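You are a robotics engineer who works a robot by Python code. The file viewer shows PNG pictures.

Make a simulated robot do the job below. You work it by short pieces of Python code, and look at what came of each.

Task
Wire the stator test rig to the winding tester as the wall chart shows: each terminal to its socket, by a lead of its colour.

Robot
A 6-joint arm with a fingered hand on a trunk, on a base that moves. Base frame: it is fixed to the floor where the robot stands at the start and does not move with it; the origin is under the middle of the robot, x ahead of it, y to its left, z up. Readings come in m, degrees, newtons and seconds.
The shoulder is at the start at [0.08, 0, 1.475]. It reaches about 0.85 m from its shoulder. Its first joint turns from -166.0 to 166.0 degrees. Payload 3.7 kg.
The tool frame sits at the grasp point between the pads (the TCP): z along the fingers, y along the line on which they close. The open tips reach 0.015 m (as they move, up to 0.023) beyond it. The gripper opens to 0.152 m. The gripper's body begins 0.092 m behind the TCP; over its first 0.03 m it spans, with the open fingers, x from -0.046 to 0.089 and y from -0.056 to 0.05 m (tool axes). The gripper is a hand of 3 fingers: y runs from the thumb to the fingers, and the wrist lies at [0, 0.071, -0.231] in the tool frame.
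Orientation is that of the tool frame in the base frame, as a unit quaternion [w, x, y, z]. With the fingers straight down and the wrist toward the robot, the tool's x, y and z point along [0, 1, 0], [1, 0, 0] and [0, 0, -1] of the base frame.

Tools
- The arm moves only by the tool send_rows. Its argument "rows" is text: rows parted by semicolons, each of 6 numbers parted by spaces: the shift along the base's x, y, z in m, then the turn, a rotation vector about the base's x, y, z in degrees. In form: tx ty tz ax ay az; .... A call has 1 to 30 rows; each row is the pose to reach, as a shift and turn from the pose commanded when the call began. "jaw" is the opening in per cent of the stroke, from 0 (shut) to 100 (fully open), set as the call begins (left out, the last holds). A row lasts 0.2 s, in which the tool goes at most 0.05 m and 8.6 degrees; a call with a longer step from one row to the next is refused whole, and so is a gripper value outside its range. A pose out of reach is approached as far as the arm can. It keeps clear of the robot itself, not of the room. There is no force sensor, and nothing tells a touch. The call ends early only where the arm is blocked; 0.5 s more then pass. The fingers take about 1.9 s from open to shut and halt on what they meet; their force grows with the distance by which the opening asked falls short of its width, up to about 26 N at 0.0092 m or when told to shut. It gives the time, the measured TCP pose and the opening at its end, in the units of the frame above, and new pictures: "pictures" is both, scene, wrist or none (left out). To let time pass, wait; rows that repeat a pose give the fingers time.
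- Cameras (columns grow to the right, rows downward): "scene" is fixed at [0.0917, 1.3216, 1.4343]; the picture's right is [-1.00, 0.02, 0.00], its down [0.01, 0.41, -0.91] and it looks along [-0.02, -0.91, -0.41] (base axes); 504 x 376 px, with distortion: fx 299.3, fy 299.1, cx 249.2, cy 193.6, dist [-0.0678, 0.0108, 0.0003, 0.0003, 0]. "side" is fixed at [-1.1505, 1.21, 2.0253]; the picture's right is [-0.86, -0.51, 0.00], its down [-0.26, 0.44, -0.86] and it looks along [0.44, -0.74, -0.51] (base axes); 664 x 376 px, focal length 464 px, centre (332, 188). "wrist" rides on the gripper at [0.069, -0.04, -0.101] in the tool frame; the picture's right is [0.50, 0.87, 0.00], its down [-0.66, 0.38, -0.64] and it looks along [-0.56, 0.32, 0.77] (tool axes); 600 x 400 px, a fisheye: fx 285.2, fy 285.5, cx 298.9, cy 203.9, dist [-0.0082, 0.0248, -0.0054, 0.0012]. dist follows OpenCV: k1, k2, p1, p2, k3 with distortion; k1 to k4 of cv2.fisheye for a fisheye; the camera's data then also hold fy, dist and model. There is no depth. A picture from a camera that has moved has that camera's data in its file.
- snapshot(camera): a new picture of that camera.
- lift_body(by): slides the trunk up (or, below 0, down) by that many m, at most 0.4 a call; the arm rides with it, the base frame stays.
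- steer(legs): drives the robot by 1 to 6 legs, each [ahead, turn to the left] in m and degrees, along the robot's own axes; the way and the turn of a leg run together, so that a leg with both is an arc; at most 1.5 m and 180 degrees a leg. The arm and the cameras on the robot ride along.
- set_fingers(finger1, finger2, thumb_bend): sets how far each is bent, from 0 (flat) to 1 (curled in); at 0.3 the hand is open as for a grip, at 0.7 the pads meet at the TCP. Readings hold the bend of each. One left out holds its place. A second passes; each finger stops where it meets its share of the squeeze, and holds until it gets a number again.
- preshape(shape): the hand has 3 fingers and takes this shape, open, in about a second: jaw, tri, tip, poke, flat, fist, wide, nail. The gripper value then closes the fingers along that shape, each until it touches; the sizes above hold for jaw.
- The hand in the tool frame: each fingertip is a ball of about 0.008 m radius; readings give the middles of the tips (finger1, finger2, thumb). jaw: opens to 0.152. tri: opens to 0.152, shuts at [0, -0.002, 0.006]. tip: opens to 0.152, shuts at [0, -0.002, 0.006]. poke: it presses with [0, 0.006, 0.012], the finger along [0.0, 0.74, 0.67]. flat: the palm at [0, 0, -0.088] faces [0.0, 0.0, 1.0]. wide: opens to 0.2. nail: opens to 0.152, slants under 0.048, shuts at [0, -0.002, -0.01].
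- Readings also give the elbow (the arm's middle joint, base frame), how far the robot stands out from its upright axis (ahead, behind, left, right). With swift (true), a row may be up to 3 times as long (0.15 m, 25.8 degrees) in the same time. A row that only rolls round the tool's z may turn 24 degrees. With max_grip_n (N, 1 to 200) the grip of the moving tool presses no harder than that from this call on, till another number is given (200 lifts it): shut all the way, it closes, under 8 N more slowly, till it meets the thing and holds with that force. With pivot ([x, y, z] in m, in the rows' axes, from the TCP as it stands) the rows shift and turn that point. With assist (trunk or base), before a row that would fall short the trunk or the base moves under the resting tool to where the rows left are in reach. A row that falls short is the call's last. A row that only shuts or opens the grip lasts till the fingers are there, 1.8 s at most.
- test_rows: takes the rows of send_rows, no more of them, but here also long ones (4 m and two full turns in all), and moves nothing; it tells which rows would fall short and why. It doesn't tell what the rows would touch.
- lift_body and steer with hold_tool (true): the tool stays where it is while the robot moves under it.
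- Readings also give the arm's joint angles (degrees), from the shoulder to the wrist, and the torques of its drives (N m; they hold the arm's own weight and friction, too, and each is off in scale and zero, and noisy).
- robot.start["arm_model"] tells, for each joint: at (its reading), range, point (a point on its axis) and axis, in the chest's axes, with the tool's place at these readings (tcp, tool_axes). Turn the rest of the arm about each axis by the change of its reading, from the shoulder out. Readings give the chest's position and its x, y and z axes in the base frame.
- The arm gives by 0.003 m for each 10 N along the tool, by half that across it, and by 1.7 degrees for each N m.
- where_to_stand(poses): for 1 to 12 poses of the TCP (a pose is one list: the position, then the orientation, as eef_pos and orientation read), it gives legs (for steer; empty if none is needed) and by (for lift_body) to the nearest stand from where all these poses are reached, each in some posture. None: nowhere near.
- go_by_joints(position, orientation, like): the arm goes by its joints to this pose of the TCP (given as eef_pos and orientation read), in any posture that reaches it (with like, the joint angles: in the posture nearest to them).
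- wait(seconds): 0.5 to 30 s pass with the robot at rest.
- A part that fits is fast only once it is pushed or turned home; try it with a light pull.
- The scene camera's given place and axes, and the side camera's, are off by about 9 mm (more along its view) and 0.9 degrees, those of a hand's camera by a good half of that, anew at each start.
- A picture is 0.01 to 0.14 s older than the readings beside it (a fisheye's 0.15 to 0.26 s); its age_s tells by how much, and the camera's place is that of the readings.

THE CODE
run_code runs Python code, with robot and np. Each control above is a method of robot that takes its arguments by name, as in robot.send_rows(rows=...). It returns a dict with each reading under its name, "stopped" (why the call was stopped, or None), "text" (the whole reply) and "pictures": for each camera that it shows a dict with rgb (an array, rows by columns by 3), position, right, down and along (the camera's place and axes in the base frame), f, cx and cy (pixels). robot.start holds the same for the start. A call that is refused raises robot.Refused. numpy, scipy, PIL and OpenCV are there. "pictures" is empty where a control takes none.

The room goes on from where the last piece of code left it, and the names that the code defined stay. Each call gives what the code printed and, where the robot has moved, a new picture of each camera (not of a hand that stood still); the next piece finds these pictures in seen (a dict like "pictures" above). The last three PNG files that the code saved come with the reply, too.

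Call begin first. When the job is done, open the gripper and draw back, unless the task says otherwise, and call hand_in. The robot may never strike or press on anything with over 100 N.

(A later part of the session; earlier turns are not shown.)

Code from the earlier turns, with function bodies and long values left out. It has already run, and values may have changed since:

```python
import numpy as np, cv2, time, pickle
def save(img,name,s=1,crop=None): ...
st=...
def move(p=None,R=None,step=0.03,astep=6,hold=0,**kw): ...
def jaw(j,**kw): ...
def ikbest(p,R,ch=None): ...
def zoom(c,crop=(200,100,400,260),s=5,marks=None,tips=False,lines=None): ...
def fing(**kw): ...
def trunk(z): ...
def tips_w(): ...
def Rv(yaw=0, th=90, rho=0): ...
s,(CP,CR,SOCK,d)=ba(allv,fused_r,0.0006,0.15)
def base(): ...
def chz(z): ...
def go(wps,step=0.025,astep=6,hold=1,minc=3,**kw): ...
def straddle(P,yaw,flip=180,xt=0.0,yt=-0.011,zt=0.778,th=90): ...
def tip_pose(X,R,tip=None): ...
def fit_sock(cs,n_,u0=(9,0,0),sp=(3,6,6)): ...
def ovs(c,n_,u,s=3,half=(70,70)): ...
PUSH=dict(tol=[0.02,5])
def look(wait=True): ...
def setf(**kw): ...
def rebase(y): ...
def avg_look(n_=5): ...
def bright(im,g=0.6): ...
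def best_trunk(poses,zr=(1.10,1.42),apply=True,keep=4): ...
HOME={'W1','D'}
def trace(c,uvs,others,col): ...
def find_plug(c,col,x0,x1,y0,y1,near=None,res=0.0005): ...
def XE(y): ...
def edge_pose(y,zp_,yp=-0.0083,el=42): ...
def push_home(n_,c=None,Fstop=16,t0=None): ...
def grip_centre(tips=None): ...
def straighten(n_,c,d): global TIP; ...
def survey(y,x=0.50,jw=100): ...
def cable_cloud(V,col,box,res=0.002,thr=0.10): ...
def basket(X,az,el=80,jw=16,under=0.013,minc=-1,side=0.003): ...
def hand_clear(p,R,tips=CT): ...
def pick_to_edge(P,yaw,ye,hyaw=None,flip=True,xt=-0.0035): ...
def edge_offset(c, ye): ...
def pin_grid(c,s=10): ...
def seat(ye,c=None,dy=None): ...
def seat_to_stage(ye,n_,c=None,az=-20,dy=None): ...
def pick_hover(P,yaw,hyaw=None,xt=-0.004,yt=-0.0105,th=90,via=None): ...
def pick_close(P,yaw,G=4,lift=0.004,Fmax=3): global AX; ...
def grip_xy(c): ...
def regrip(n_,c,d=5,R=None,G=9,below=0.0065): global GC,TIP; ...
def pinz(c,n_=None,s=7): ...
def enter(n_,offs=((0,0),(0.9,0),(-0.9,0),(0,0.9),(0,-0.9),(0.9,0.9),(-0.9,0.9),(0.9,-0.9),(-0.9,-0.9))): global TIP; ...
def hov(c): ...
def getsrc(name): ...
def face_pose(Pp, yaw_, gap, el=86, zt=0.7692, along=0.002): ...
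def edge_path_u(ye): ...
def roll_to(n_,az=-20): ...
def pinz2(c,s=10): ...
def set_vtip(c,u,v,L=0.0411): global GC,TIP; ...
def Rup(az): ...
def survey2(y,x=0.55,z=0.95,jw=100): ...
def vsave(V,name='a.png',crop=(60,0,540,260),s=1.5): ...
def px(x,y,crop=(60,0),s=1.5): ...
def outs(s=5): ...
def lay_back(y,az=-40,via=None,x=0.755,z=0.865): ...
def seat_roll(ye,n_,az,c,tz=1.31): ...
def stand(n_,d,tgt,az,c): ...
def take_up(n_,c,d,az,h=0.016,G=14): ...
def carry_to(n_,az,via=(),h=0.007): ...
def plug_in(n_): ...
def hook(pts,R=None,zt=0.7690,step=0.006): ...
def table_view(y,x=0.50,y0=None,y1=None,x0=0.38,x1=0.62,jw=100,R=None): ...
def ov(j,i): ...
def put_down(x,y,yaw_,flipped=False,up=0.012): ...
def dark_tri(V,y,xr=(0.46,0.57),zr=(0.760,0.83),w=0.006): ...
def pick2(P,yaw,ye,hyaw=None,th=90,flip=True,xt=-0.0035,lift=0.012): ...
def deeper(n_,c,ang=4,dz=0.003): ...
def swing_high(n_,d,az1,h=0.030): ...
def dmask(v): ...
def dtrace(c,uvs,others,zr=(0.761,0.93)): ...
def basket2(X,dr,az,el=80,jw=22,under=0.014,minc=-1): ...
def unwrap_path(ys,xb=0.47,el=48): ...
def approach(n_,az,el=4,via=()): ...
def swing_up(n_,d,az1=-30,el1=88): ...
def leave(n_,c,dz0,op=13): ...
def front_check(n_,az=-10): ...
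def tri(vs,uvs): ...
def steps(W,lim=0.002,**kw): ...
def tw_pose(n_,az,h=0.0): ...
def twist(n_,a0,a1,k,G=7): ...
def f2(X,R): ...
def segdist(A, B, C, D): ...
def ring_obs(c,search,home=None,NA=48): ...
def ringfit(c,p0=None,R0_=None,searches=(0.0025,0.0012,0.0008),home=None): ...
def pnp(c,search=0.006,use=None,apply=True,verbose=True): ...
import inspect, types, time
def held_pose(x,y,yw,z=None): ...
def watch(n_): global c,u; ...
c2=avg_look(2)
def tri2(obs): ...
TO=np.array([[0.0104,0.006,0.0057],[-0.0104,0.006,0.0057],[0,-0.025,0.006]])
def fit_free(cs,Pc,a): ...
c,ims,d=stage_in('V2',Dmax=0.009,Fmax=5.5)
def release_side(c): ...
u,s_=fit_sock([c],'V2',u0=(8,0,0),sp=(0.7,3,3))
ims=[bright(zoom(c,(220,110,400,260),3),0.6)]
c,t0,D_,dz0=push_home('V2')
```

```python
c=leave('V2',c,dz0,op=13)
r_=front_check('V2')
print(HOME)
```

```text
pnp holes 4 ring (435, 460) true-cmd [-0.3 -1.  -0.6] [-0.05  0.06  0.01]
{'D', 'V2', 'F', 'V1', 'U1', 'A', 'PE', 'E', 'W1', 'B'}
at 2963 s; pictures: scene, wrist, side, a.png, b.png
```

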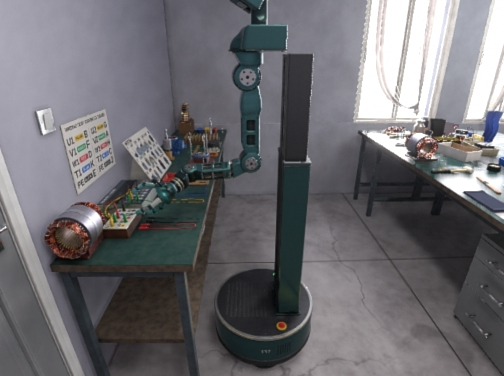

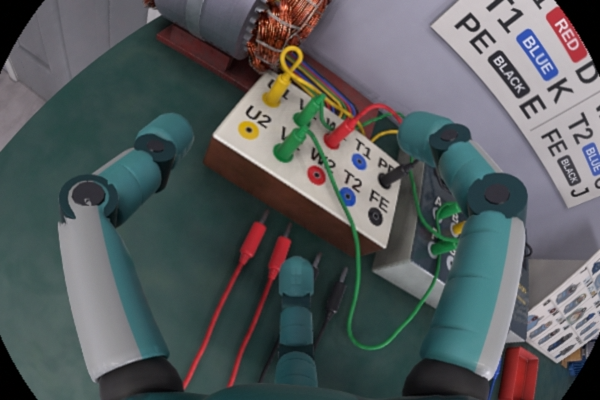

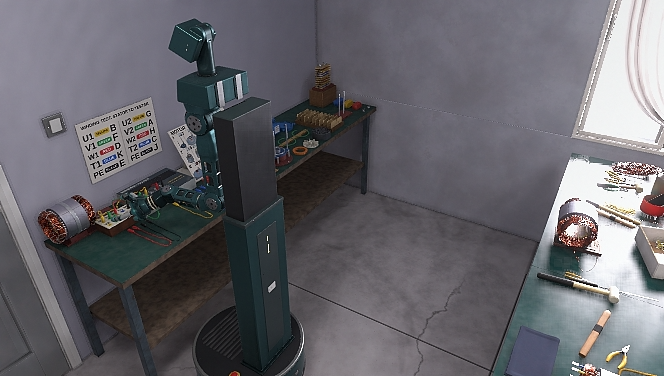

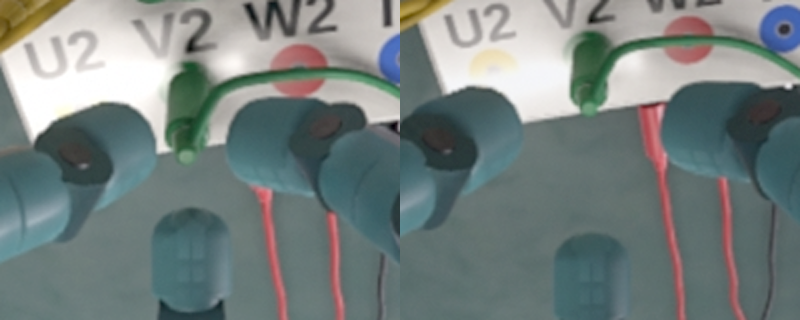

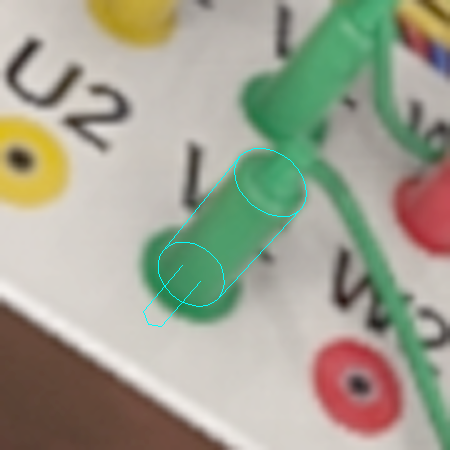

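```python
import io,contextlib
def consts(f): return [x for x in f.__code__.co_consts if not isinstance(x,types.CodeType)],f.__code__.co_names
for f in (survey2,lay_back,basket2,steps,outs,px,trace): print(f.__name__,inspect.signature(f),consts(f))
V=survey2(0.13)
vsave(V)
```

```text
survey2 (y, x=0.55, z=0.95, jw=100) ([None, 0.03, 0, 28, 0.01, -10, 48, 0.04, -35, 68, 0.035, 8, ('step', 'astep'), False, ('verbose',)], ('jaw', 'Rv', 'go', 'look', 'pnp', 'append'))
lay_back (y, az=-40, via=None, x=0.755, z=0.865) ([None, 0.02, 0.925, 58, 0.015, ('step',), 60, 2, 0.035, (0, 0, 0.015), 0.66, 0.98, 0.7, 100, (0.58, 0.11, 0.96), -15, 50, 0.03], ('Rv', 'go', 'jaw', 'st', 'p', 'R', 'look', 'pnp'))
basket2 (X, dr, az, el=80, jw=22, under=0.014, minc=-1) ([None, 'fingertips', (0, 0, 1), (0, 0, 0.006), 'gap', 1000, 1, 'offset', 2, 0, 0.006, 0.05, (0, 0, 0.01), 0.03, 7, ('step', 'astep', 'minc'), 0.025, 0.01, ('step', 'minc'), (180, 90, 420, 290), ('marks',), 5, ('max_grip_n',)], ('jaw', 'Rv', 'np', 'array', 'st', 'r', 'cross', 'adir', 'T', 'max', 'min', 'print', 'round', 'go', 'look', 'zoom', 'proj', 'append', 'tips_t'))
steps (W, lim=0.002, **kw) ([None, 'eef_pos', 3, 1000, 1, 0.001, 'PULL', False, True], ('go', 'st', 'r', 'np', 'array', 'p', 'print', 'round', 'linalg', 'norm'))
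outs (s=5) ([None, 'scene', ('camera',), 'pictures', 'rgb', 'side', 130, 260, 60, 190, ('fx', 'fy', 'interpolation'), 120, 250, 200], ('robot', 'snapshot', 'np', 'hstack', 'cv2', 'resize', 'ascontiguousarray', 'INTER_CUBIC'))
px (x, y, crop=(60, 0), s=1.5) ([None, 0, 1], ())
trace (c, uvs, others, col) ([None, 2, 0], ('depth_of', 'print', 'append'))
at 2970 s; pictures: scene, wrist, side, a.png
```

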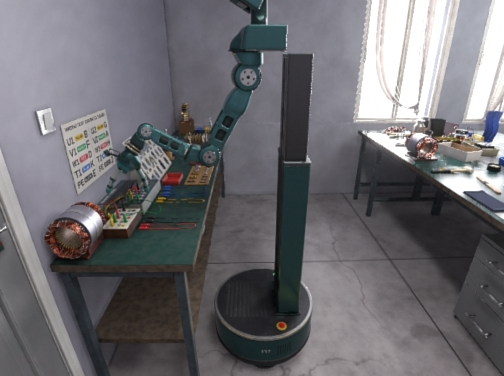

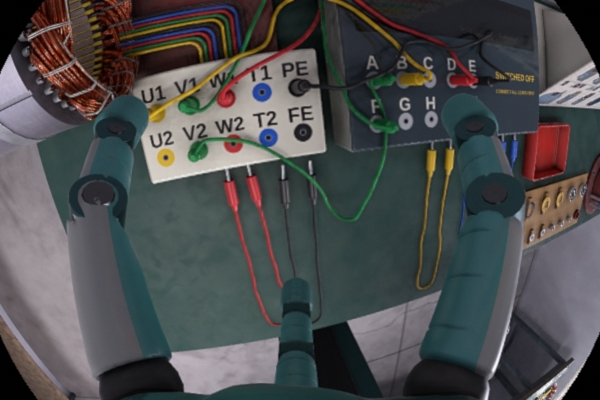

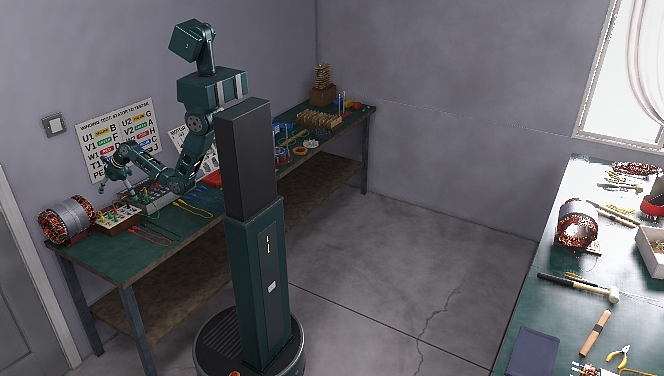

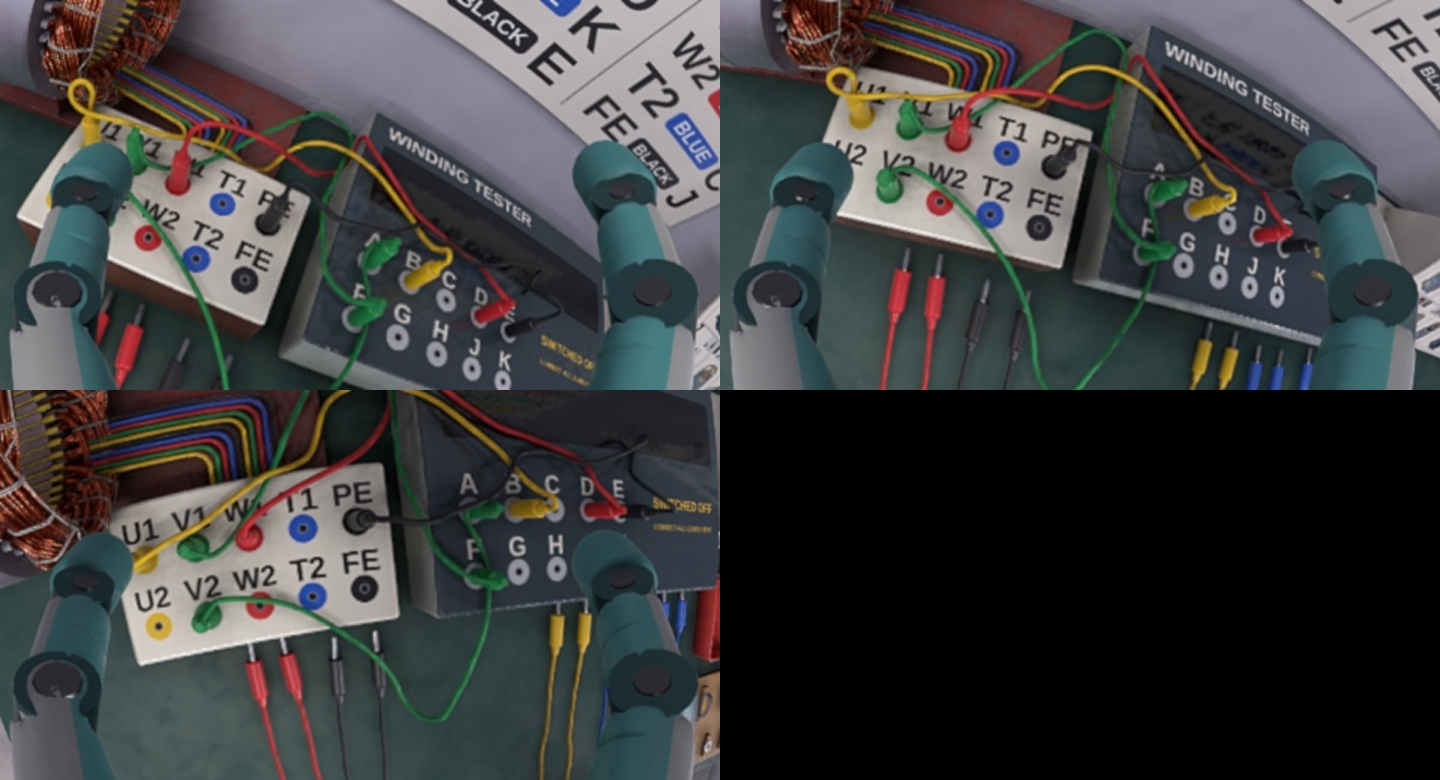

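```python
uv=[(215,139),(240,141),(262,146),(285,160),(305,174),(322,192),(335,213),(350,220),(362,205),(377,178),(385,152),(386,138)]
Cg=trace(V[2],uv,V[:2],'green')
save(bright(zoom(V[0],(260,130,360,260),6),0.6),'b.png')
```

```text
(215, 139) [([0.6087, 0.2042, 0.8301], 0.15)]
(240, 141) [([0.6015, 0.183, 0.8208], 0.14)]
(262, 146) [([0.5912, 0.1633, 0.8084], 0.07)]
(285, 160) [([0.5743, 0.1435, 0.8118], 0.17)]
(305, 174) [([0.5548, 0.1243, 0.8052], 0.17)]
(322, 192) [([0.5223, 0.1023, 0.78], 0.17)]
(335, 213) [([0.4937, 0.0894, 0.7823], 0.16)]
(350, 220) [([0.4907, 0.0776, 0.8021], 0.17)]
(362, 205) [([0.5109, 0.0659, 0.8117], 0.16), ([0.5103, 0.0654, 0.8105], 0.16)]
(377, 178) [([0.5457, 0.0553, 0.8299], 0.15), ([0.5945, 0.1185, 0.9633], 0.1)]
(385, 152) [([0.5814, 0.0644, 0.8674], 0.19), ([0.584, 0.0696, 0.8773], 0.18)]
(386, 138) [([0.5917, 0.0587, 0.8593], 0.28), ([0.5942, 0.0651, 0.8715], 0.18)]
at 2970 s; pictures: b.png
```

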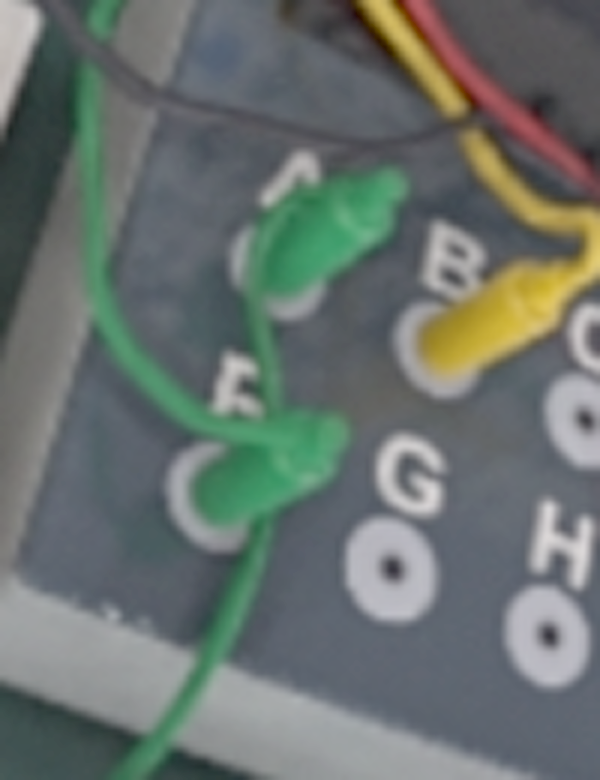

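```python
X=np.array([0.524,0.0605,0.816])
for az in (43,30):
    R=Rv(az,80); p=X-R@[0,0,-0.008]; print(az,ikbest(p,R)[1],ikbest(p+[0,0,0.12],R)[1])
go([([0.53,0.08,0.93],Rv(10,70))],step=0.03)
ims=basket2(X,-20,40,el=78,jw=20)
save(np.hstack([bright(i,0.7) for i in ims]),'a.png')
```

```text
43 4.421269568507938 -17.864549988852303
30 8.080651208757132 -11.970673153232894
gap 33.9 offset -5.7
Traceback (most recent call last):
  File "code377", line 5, in <module>
    ims=basket2(X,-20,40,el=78,jw=20)
  File "code274", line 5, in basket2
    go([(p-R[:,2]*0.05+[0,0,0.01],R)],step=0.03,astep=7,minc=minc); go([(p-R[:,2]*0.025,R),(p,R)],step=0.01,minc=minc); c=look(); ims=[zoom(c,(180,90,420,290),2,marks=proj(c,np.array(X)))]
    ~~^^^^^^^^^^^^^^^^^^^^^^^^^^^^^^^^^^^^^^^^^^^^^^^^^^^^^^^^^^^^
RuntimeError: path margin -7 jump 7
at 2974 s; pictures: scene, wrist, side
```

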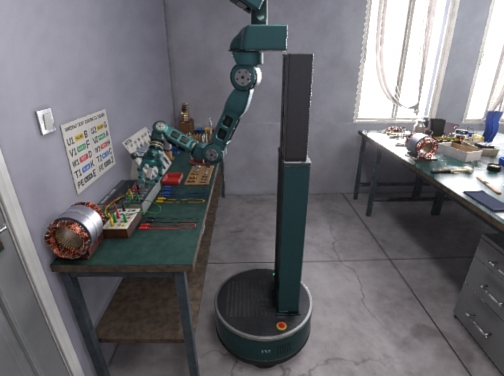

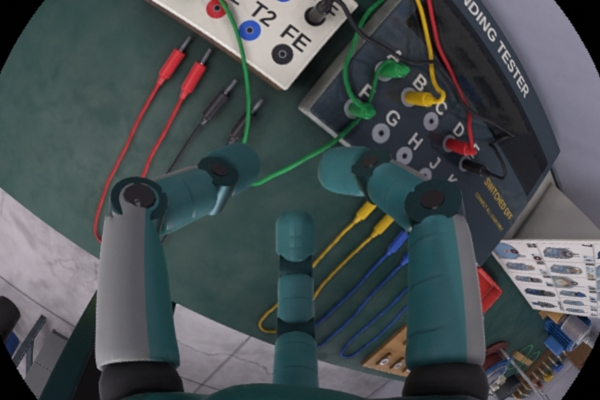

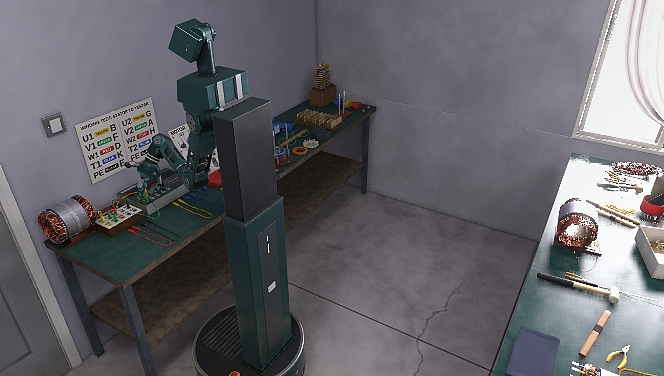

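```python
R=Rv(40,68); p=X-R@[0,0,-0.008]
best_trunk([(p,R),(p-R[:,2]*0.05+[0,0,0.01],R),(st.p,st.R),(np.array([0.58,0.11,0.95]),Rv(0,58))],zr=(1.3,1.47))
ims=basket2(X,-20,40,el=68,jw=20)
save(np.hstack([bright(i,0.7) for i in ims]),'a.png')
```

```text
trunk 1.43 margin 5 (now 1.37: -6)
gap 32.1 offset -5.7
[[6.9, 4.4, 6.2], [-5.9, 4.0, 7.5], [0.2, -6.7, 5.6]]
at 2982 s; pictures: scene, wrist, side, a.png
```

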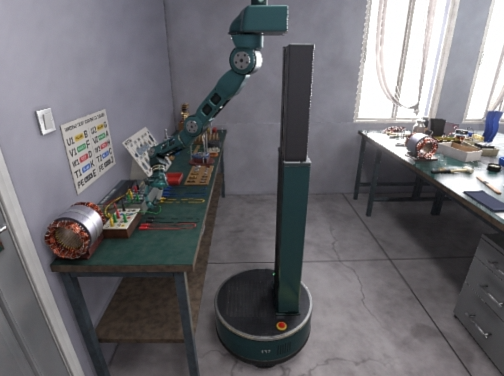

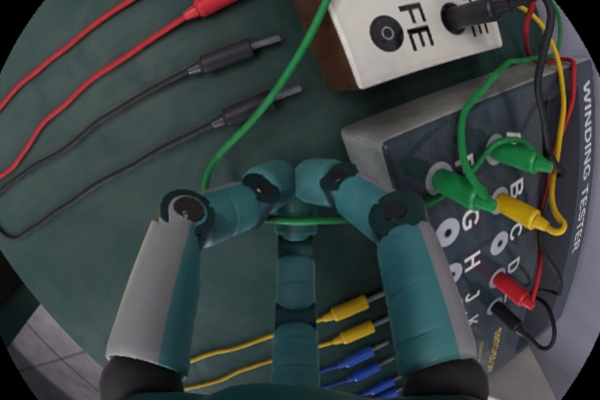

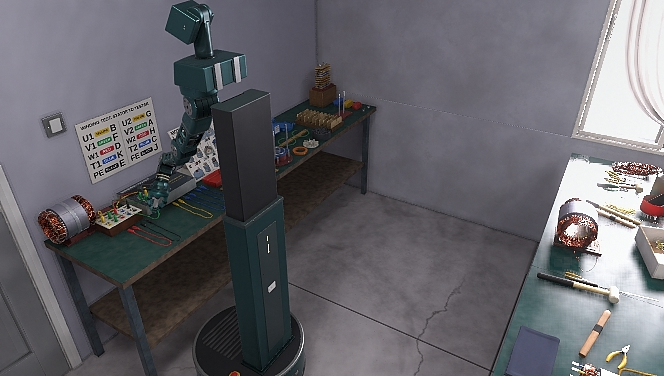

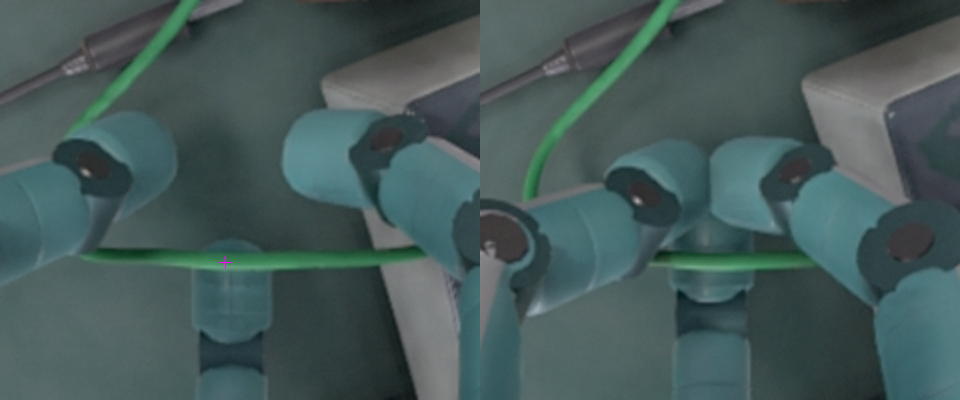

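```python
ok=steps([([0.525,0.07,0.86],Rv(30,60)),([0.54,0.085,0.915],Rv(10,55))],step=0.015)
c1=look()
best_trunk([(st.p,st.R),(np.array([0.66,0.12,0.975]),Rv(-30,58)),(np.array([0.745,0.165,0.865]),Rv(-35,58))],zr=(1.2,1.45))
ok=steps([([0.59,0.10,0.96],Rv(-15,55)),([0.65,0.12,0.97],Rv(-30,58))],step=0.015)
c=look(); save(np.hstack([c1['rgb'],c['rgb']]),'a.png'); save(outs(),'b.png')
```

```text
[0.525 0.07  0.86 ] [ 1.4 -1.1  0.9]
[0.54  0.085 0.915] [-0.2 -1.7  1. ]
trunk 1.34 margin 14 (now 1.43: -99)
[0.59 0.1  0.96] [1.5 0.8 0.1]
[0.65 0.12 0.97] [1.1 0.2 0.4]
at 2991 s; pictures: scene, wrist, side, a.png, b.png
```

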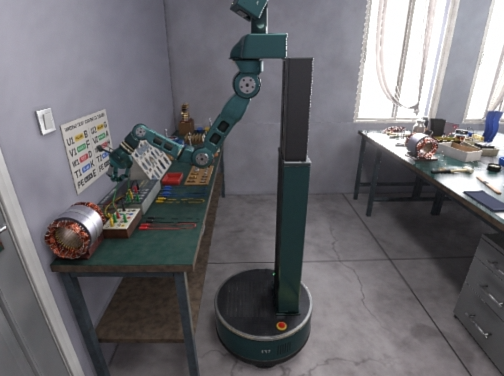

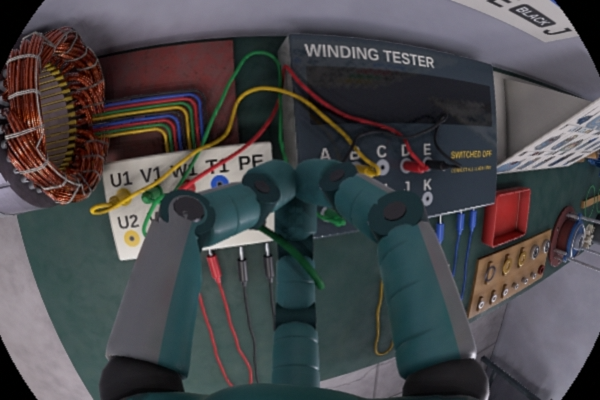

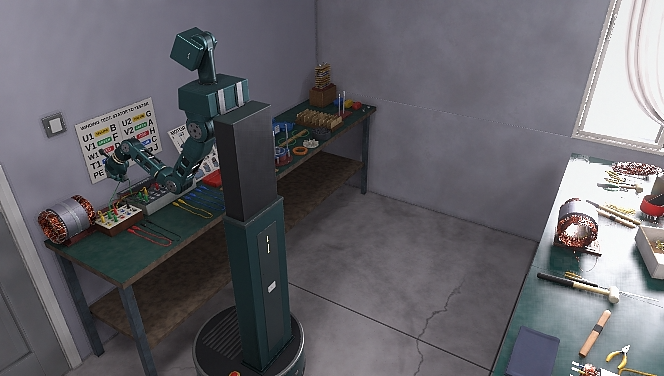

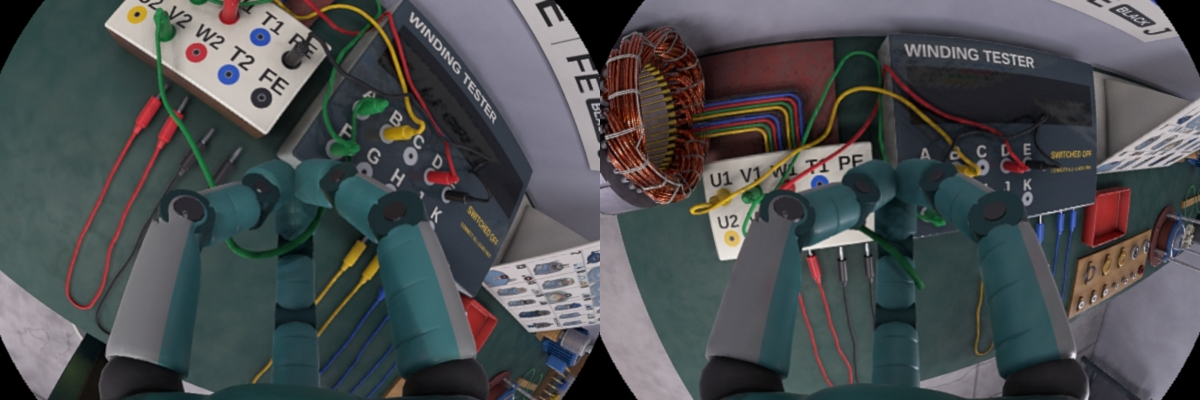

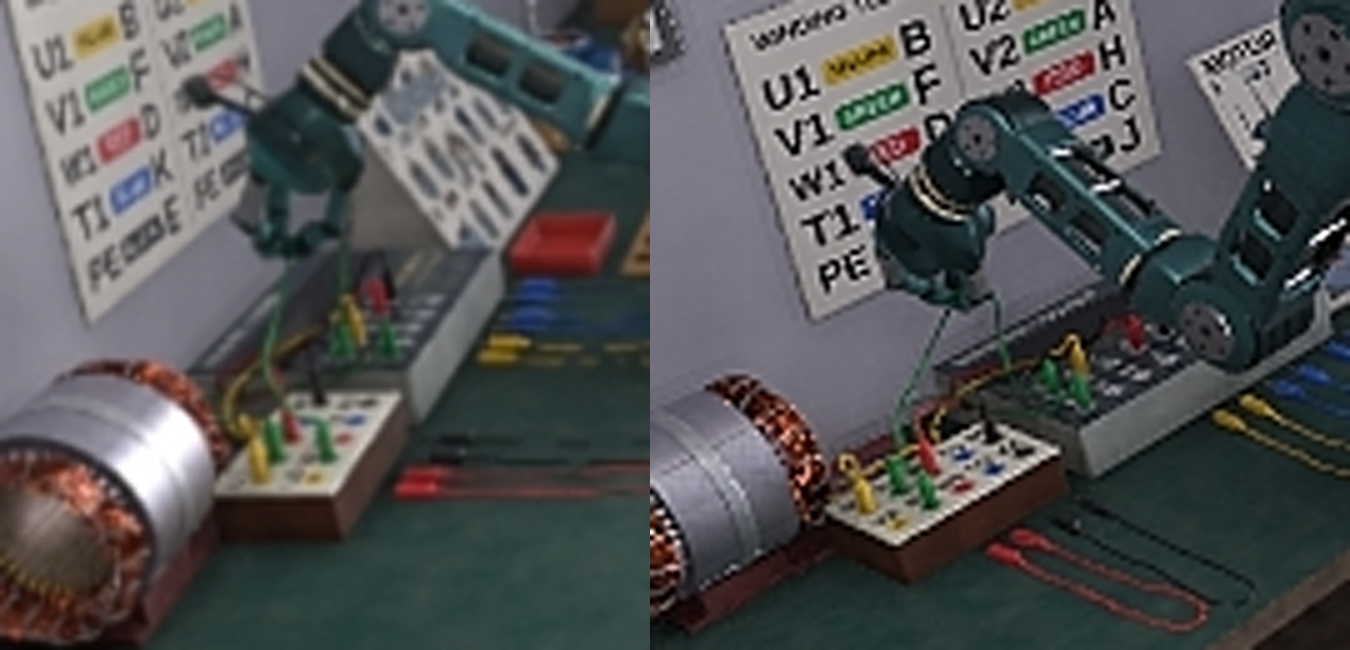

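```python
ok=steps([([0.70,0.135,0.955],Rv(-35,58)),([0.735,0.15,0.92],Rv(-35,58)),([0.75,0.155,0.885],Rv(-35,60)),([0.752,0.155,0.862],Rv(-35,62))],step=0.012)
c1=look(); o1=outs()
jaw(40); c2=look()
save(np.hstack([c1['rgb'],c2['rgb']]),'a.png'); save(np.vstack([o1,outs()]),'b.png')
```

```text
[0.7   0.135 0.955] [1.6 0.9 0.6]
[0.735 0.15  0.92 ] [ 1.9 -0.1 -0.8]
[0.75  0.155 0.885] [-0.1  1.3  0.9]
Traceback (most recent call last):
  File "code380", line 1, in <module>
    ok=steps([([0.70,0.135,0.955],Rv(-35,58)),([0.735,0.15,0.92],Rv(-35,58)),([0.75,0.155,0.885],Rv(-35,60)),([0.752,0.155,0.862],Rv(-35,62))],step=0.012)
  File "code298", line 4, in steps
    go([(p,R)],**kw); d=np.array(st.r['eef_pos'])-st.p if 'eef_pos' in st.r else None
    ~~^^^^^^^^^^^^^^
RuntimeError: path margin -99 jump 0
at 2995 s; pictures: scene, wrist, side
```

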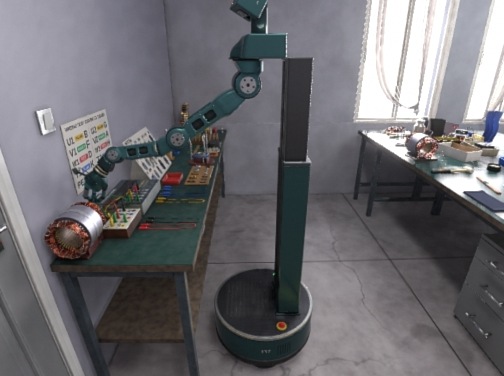

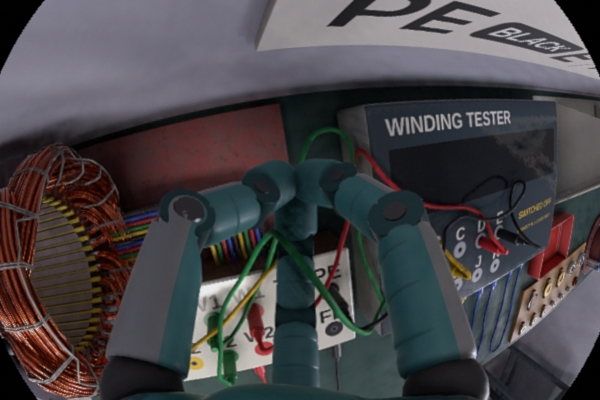

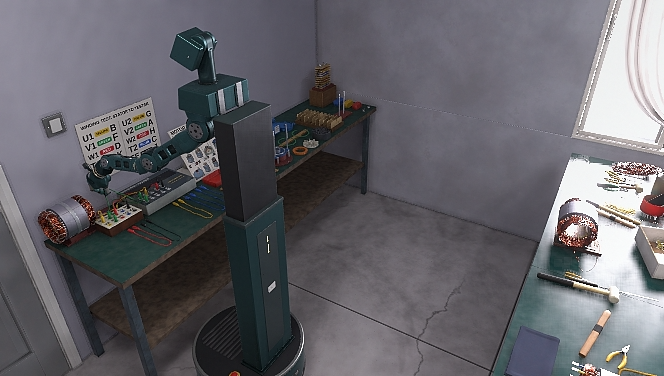

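```python
trunk(1.25)
ok=steps([([0.752,0.155,0.858],Rv(-35,66))],step=0.012)
c1=look(); o1=outs()
jaw(45); c2=look()
save(np.hstack([c1['rgb'],c2['rgb']]),'a.png'); save(np.vstack([o1,outs()]),'b.png')
```

```text
Traceback (most recent call last):
  File "code381", line 2, in <module>
    ok=steps([([0.752,0.155,0.858],Rv(-35,66))],step=0.012)
  File "code298", line 4, in steps
    go([(p,R)],**kw); d=np.array(st.r['eef_pos'])-st.p if 'eef_pos' in st.r else None
    ~~^^^^^^^^^^^^^^
RuntimeError: clearance (-0.7, 'cam', 'wall')
at 2997 s; pictures: scene, wrist, side
```

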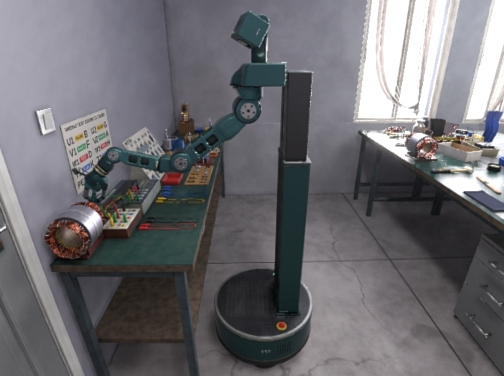

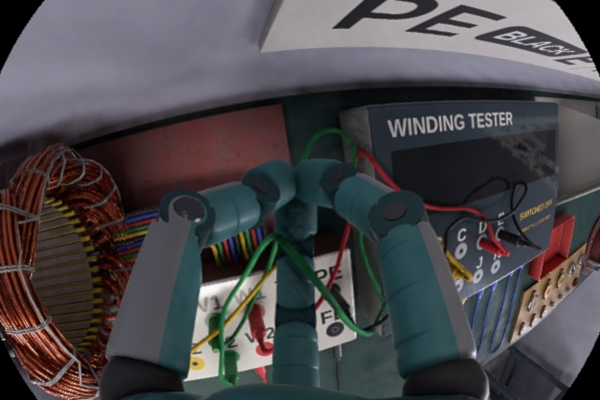

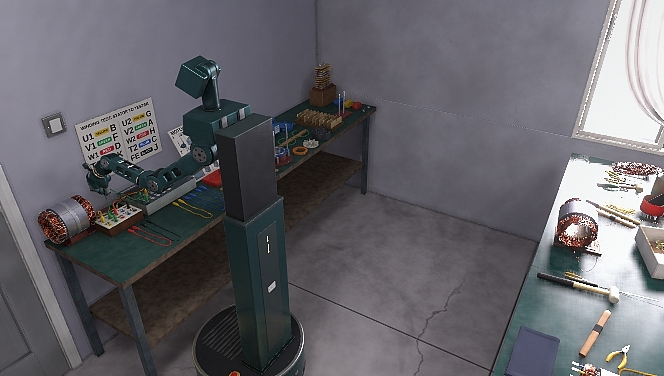

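```python
ok=steps([([0.748,0.155,0.866],Rv(-35,60))],step=0.012)
c1=look(); o1=outs()
jaw(45); c2=look()
save(np.hstack([c1['rgb'],c2['rgb']]),'a.png'); save(np.vstack([o1,outs()]),'b.png')
```

```text
[0.748 0.155 0.866] [ 0.4 -1.7 -0.3]
at 3000 s; pictures: scene, wrist, side, a.png, b.png
```

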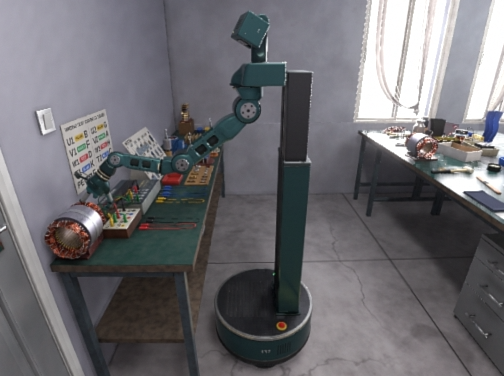

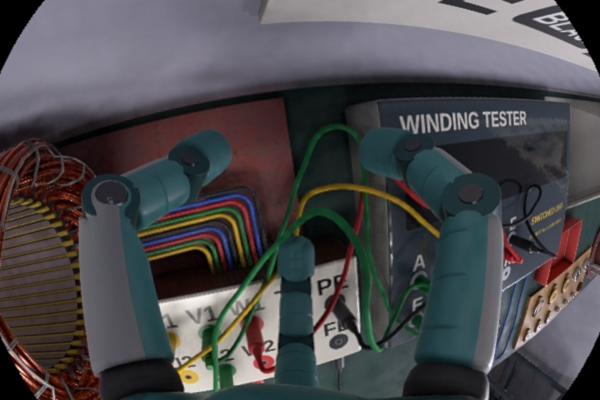

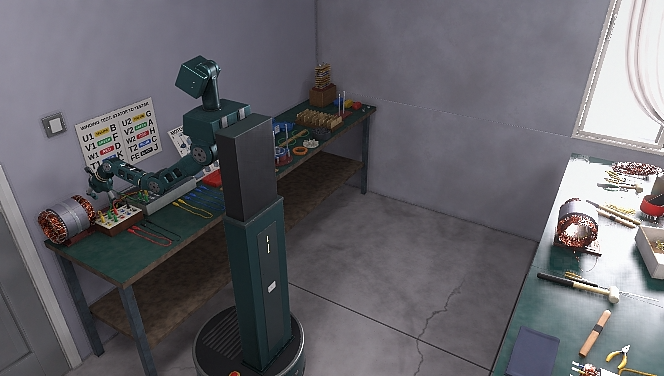

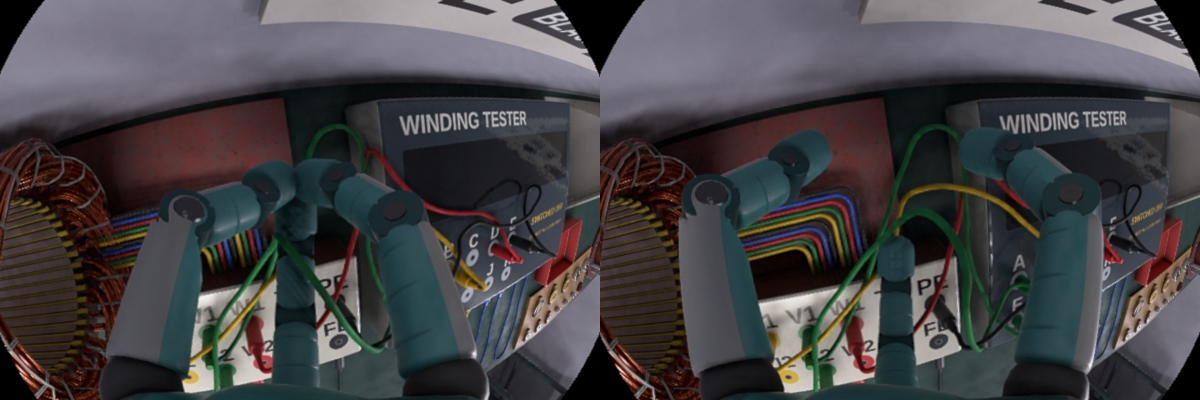

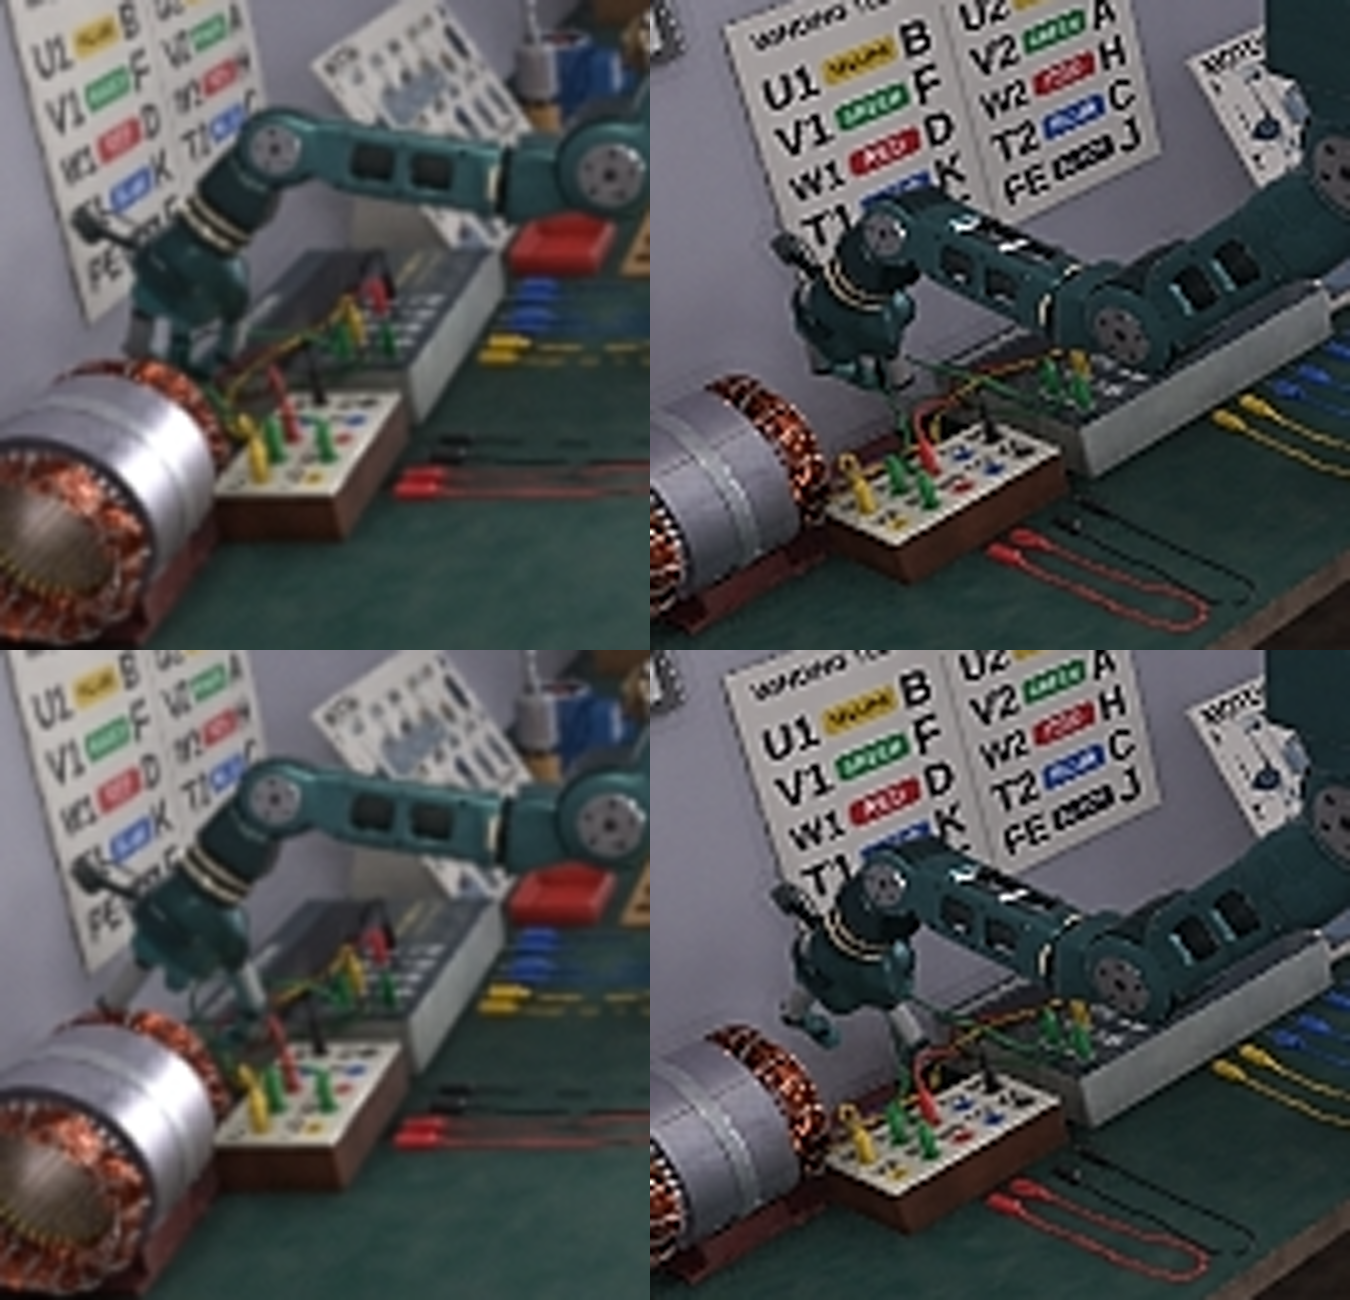

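```python
go([(st.p+[-0.012,0,0.04],st.R),([0.66,0.13,0.98],st.R)],step=0.012); c1=look()
jaw(100); go([([0.58,0.11,0.96],Rv(-15,50))],step=0.03); c=look(); pnp(c)
save(np.hstack([c1['rgb'],c['rgb']]),'a.png'); save(bright(zoom(c,(120,20,480,220),3),0.7),'b.png')
```

```text
pnp holes 9 ring (579, 585) true-cmd [ 0.2 -1.9 -0.5] [ 0.23 -0.44 -0.07]
at 3008 s; pictures: scene, wrist, side, a.png, b.png
```

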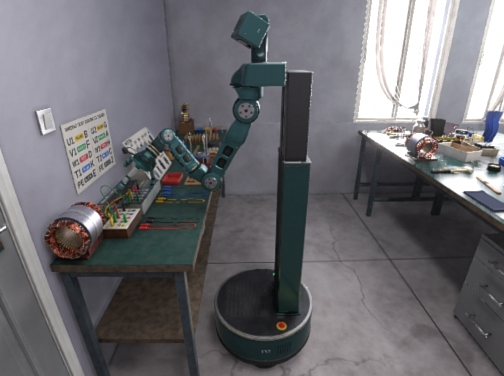

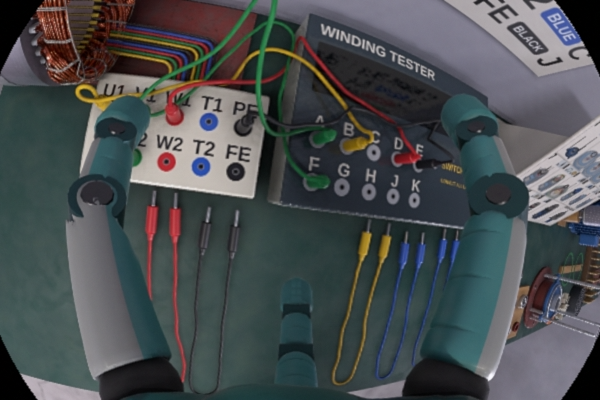

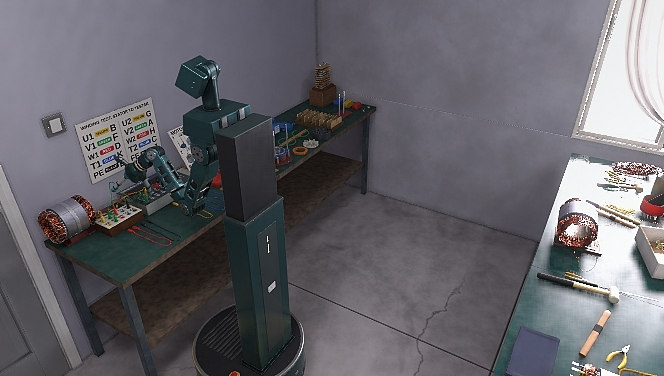

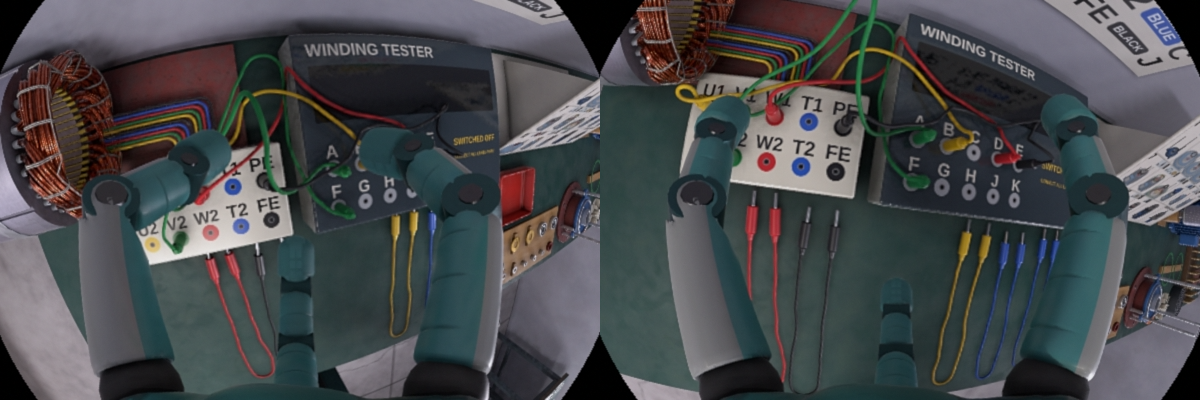

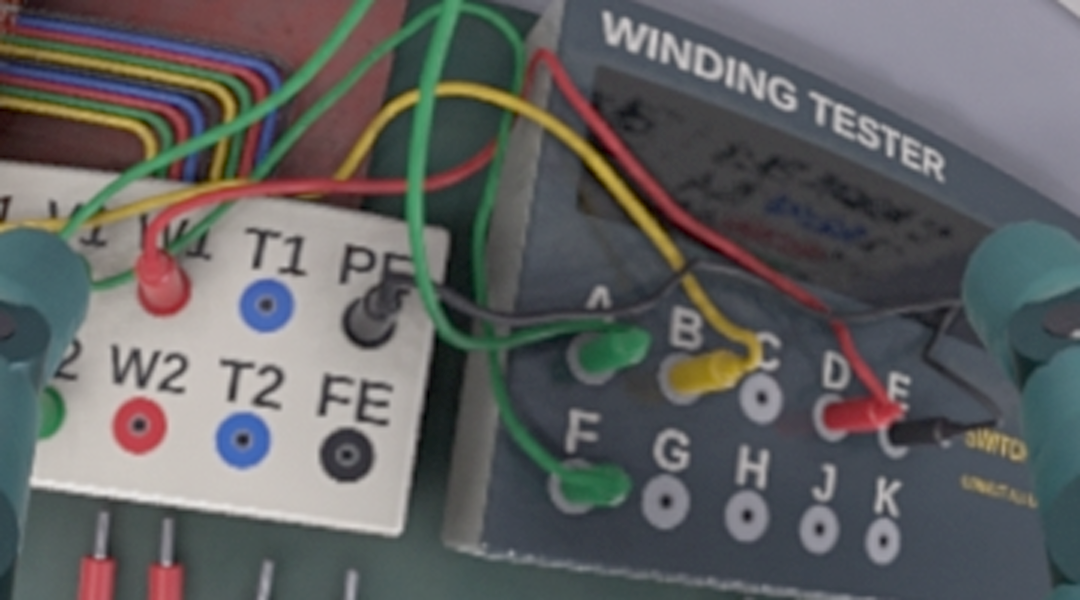

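```python
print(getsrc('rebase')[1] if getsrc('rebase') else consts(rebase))
by0=base()[1] if not isinstance(base(),tuple) else base()[0][1] if hasattr(base()[0],'__len__') else base()[1]
print(base(),by0)
AX=-0.005; TS=np.array([-0.038,-0.008,0.011]); TV=np.array([0,0,0.040])
def mgs(poses,by,zs_=np.arange(1.14,1.46,0.04)):
    sh=np.array([0,by0-by,0]); M=[]
    for z in zs_:
        m=99
        for p,R in poses:
            q,mm=ikbest(p+sh,R,chz(z))
            if q is not None: mm=min(mm,q[3]-12)
            m=min(m,mm)
        M.append(m)
    i=int(np.argmax(M)); return '%d@%.2f'%(M[i],zs_[i])
for by in (0.0,-0.04,-0.08,-0.12):
    pk=[straddle([0.525,y,0],0,xt=-0.005,yt=-0.0105,zt=z) for y in (-0.13,) for z in (0.808,0.765)]
    pk2=[straddle([0.525,y,0],0,xt=-0.005,yt=-0.0105,zt=z) for y in (-0.25,) for z in (0.808,0.765)]
    stg=[(SOCK['K']-Rv(-20,12)@TS,Rv(-20,12))]
    ins=[(SOCK[k]+[0,0,dz]-Rv(-30,90)@TV,Rv(-30,90)) for k in ('K','C') for dz in (0.03,-0.03)]
    print(by,mgs(pk,by),mgs(pk2,by),mgs([edge_pose(-0.13,0.006)],by),mgs(stg,by),mgs(ins,by))
```

```text
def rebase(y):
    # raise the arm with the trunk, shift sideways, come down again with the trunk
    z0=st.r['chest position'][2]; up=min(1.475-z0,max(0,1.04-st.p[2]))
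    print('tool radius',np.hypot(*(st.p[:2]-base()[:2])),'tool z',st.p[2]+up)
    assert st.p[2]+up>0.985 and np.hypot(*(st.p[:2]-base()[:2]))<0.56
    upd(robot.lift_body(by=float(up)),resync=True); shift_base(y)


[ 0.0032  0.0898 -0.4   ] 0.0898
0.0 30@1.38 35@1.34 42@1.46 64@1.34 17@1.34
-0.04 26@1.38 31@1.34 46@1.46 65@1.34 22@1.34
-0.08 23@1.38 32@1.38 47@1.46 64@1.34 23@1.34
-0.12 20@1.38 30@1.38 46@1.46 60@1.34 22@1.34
at 3008 s; pictures: none, as the robot has not moved
```

```python
print(getsrc('shift_base')[1])
go([([0.50,0.09,0.95],Rv(0,40))],step=0.03)
rebase(-0.06); print(base(), st.p, st.r['chest position'])
```

```text
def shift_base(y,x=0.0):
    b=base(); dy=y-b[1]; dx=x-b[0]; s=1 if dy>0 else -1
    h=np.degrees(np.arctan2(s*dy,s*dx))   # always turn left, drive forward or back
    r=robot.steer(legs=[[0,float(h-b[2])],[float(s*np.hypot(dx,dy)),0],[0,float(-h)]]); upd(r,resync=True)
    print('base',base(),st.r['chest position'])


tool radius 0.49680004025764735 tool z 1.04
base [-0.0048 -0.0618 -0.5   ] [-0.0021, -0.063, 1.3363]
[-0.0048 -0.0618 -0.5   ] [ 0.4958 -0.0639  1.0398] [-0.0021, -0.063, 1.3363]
at 3019 s; pictures: scene, wrist, side
```

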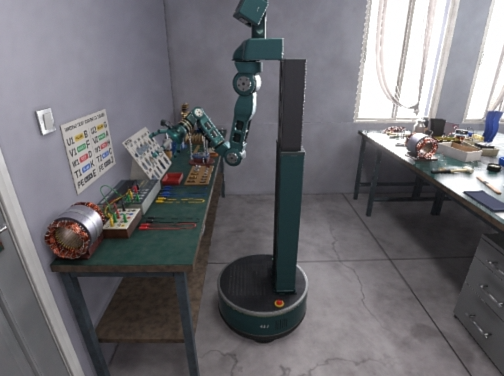

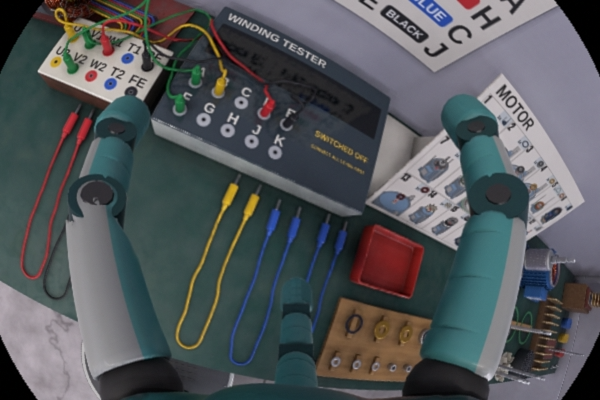

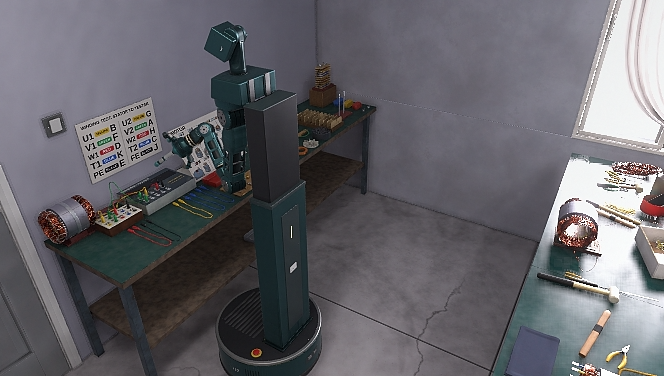

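```python
c=table_view(-0.12,x=0.50)
BP={}
for k,y in enumerate((-0.13,-0.165)):
    BP[k]=find_plug(c,'blue',0.48,0.57,y-0.03,y+0.03,near=(0.525,y,0.012))
for k,y in enumerate((-0.06,-0.094)):
    BP['y%d'%k]=find_plug(c,'yellow',0.48,0.57,y-0.03,y+0.03,near=(0.535,y,0.012))
P,yaw=BP[0]
print(hand_clear(*straddle(P,yaw,xt=-0.005,yt=-0.0105,zt=0.770),TO))
p,R=straddle(P,yaw,xt=-0.005,yt=-0.0105,zt=0.770); print(p+TO@R.T)
```

```text
pnp holes 3 ring (168, 168) true-cmd [-1.1  0.1  0.8] [-0.11 -0.08  0.07]
found [ 0.5246 -0.1314  0.7662] yaw 1.4 scores 0.24 3.44
found [ 0.5253 -0.1653  0.7662] yaw 1.1 scores 0.24 3.47
found [ 0.5351 -0.0597  0.7662] yaw -3.8 scores 0.34 4.12
found [ 0.5329 -0.0937  0.7662] yaw -4.3 scores 0.35 4.13
(2.4, 'kn1', 'tester')
[[ 0.5088 -0.1153  0.7703]
 [ 0.5296 -0.1148  0.7703]
 [ 0.52   -0.146   0.77  ]]
at 3022 s; pictures: scene, wrist, side, a.png
```

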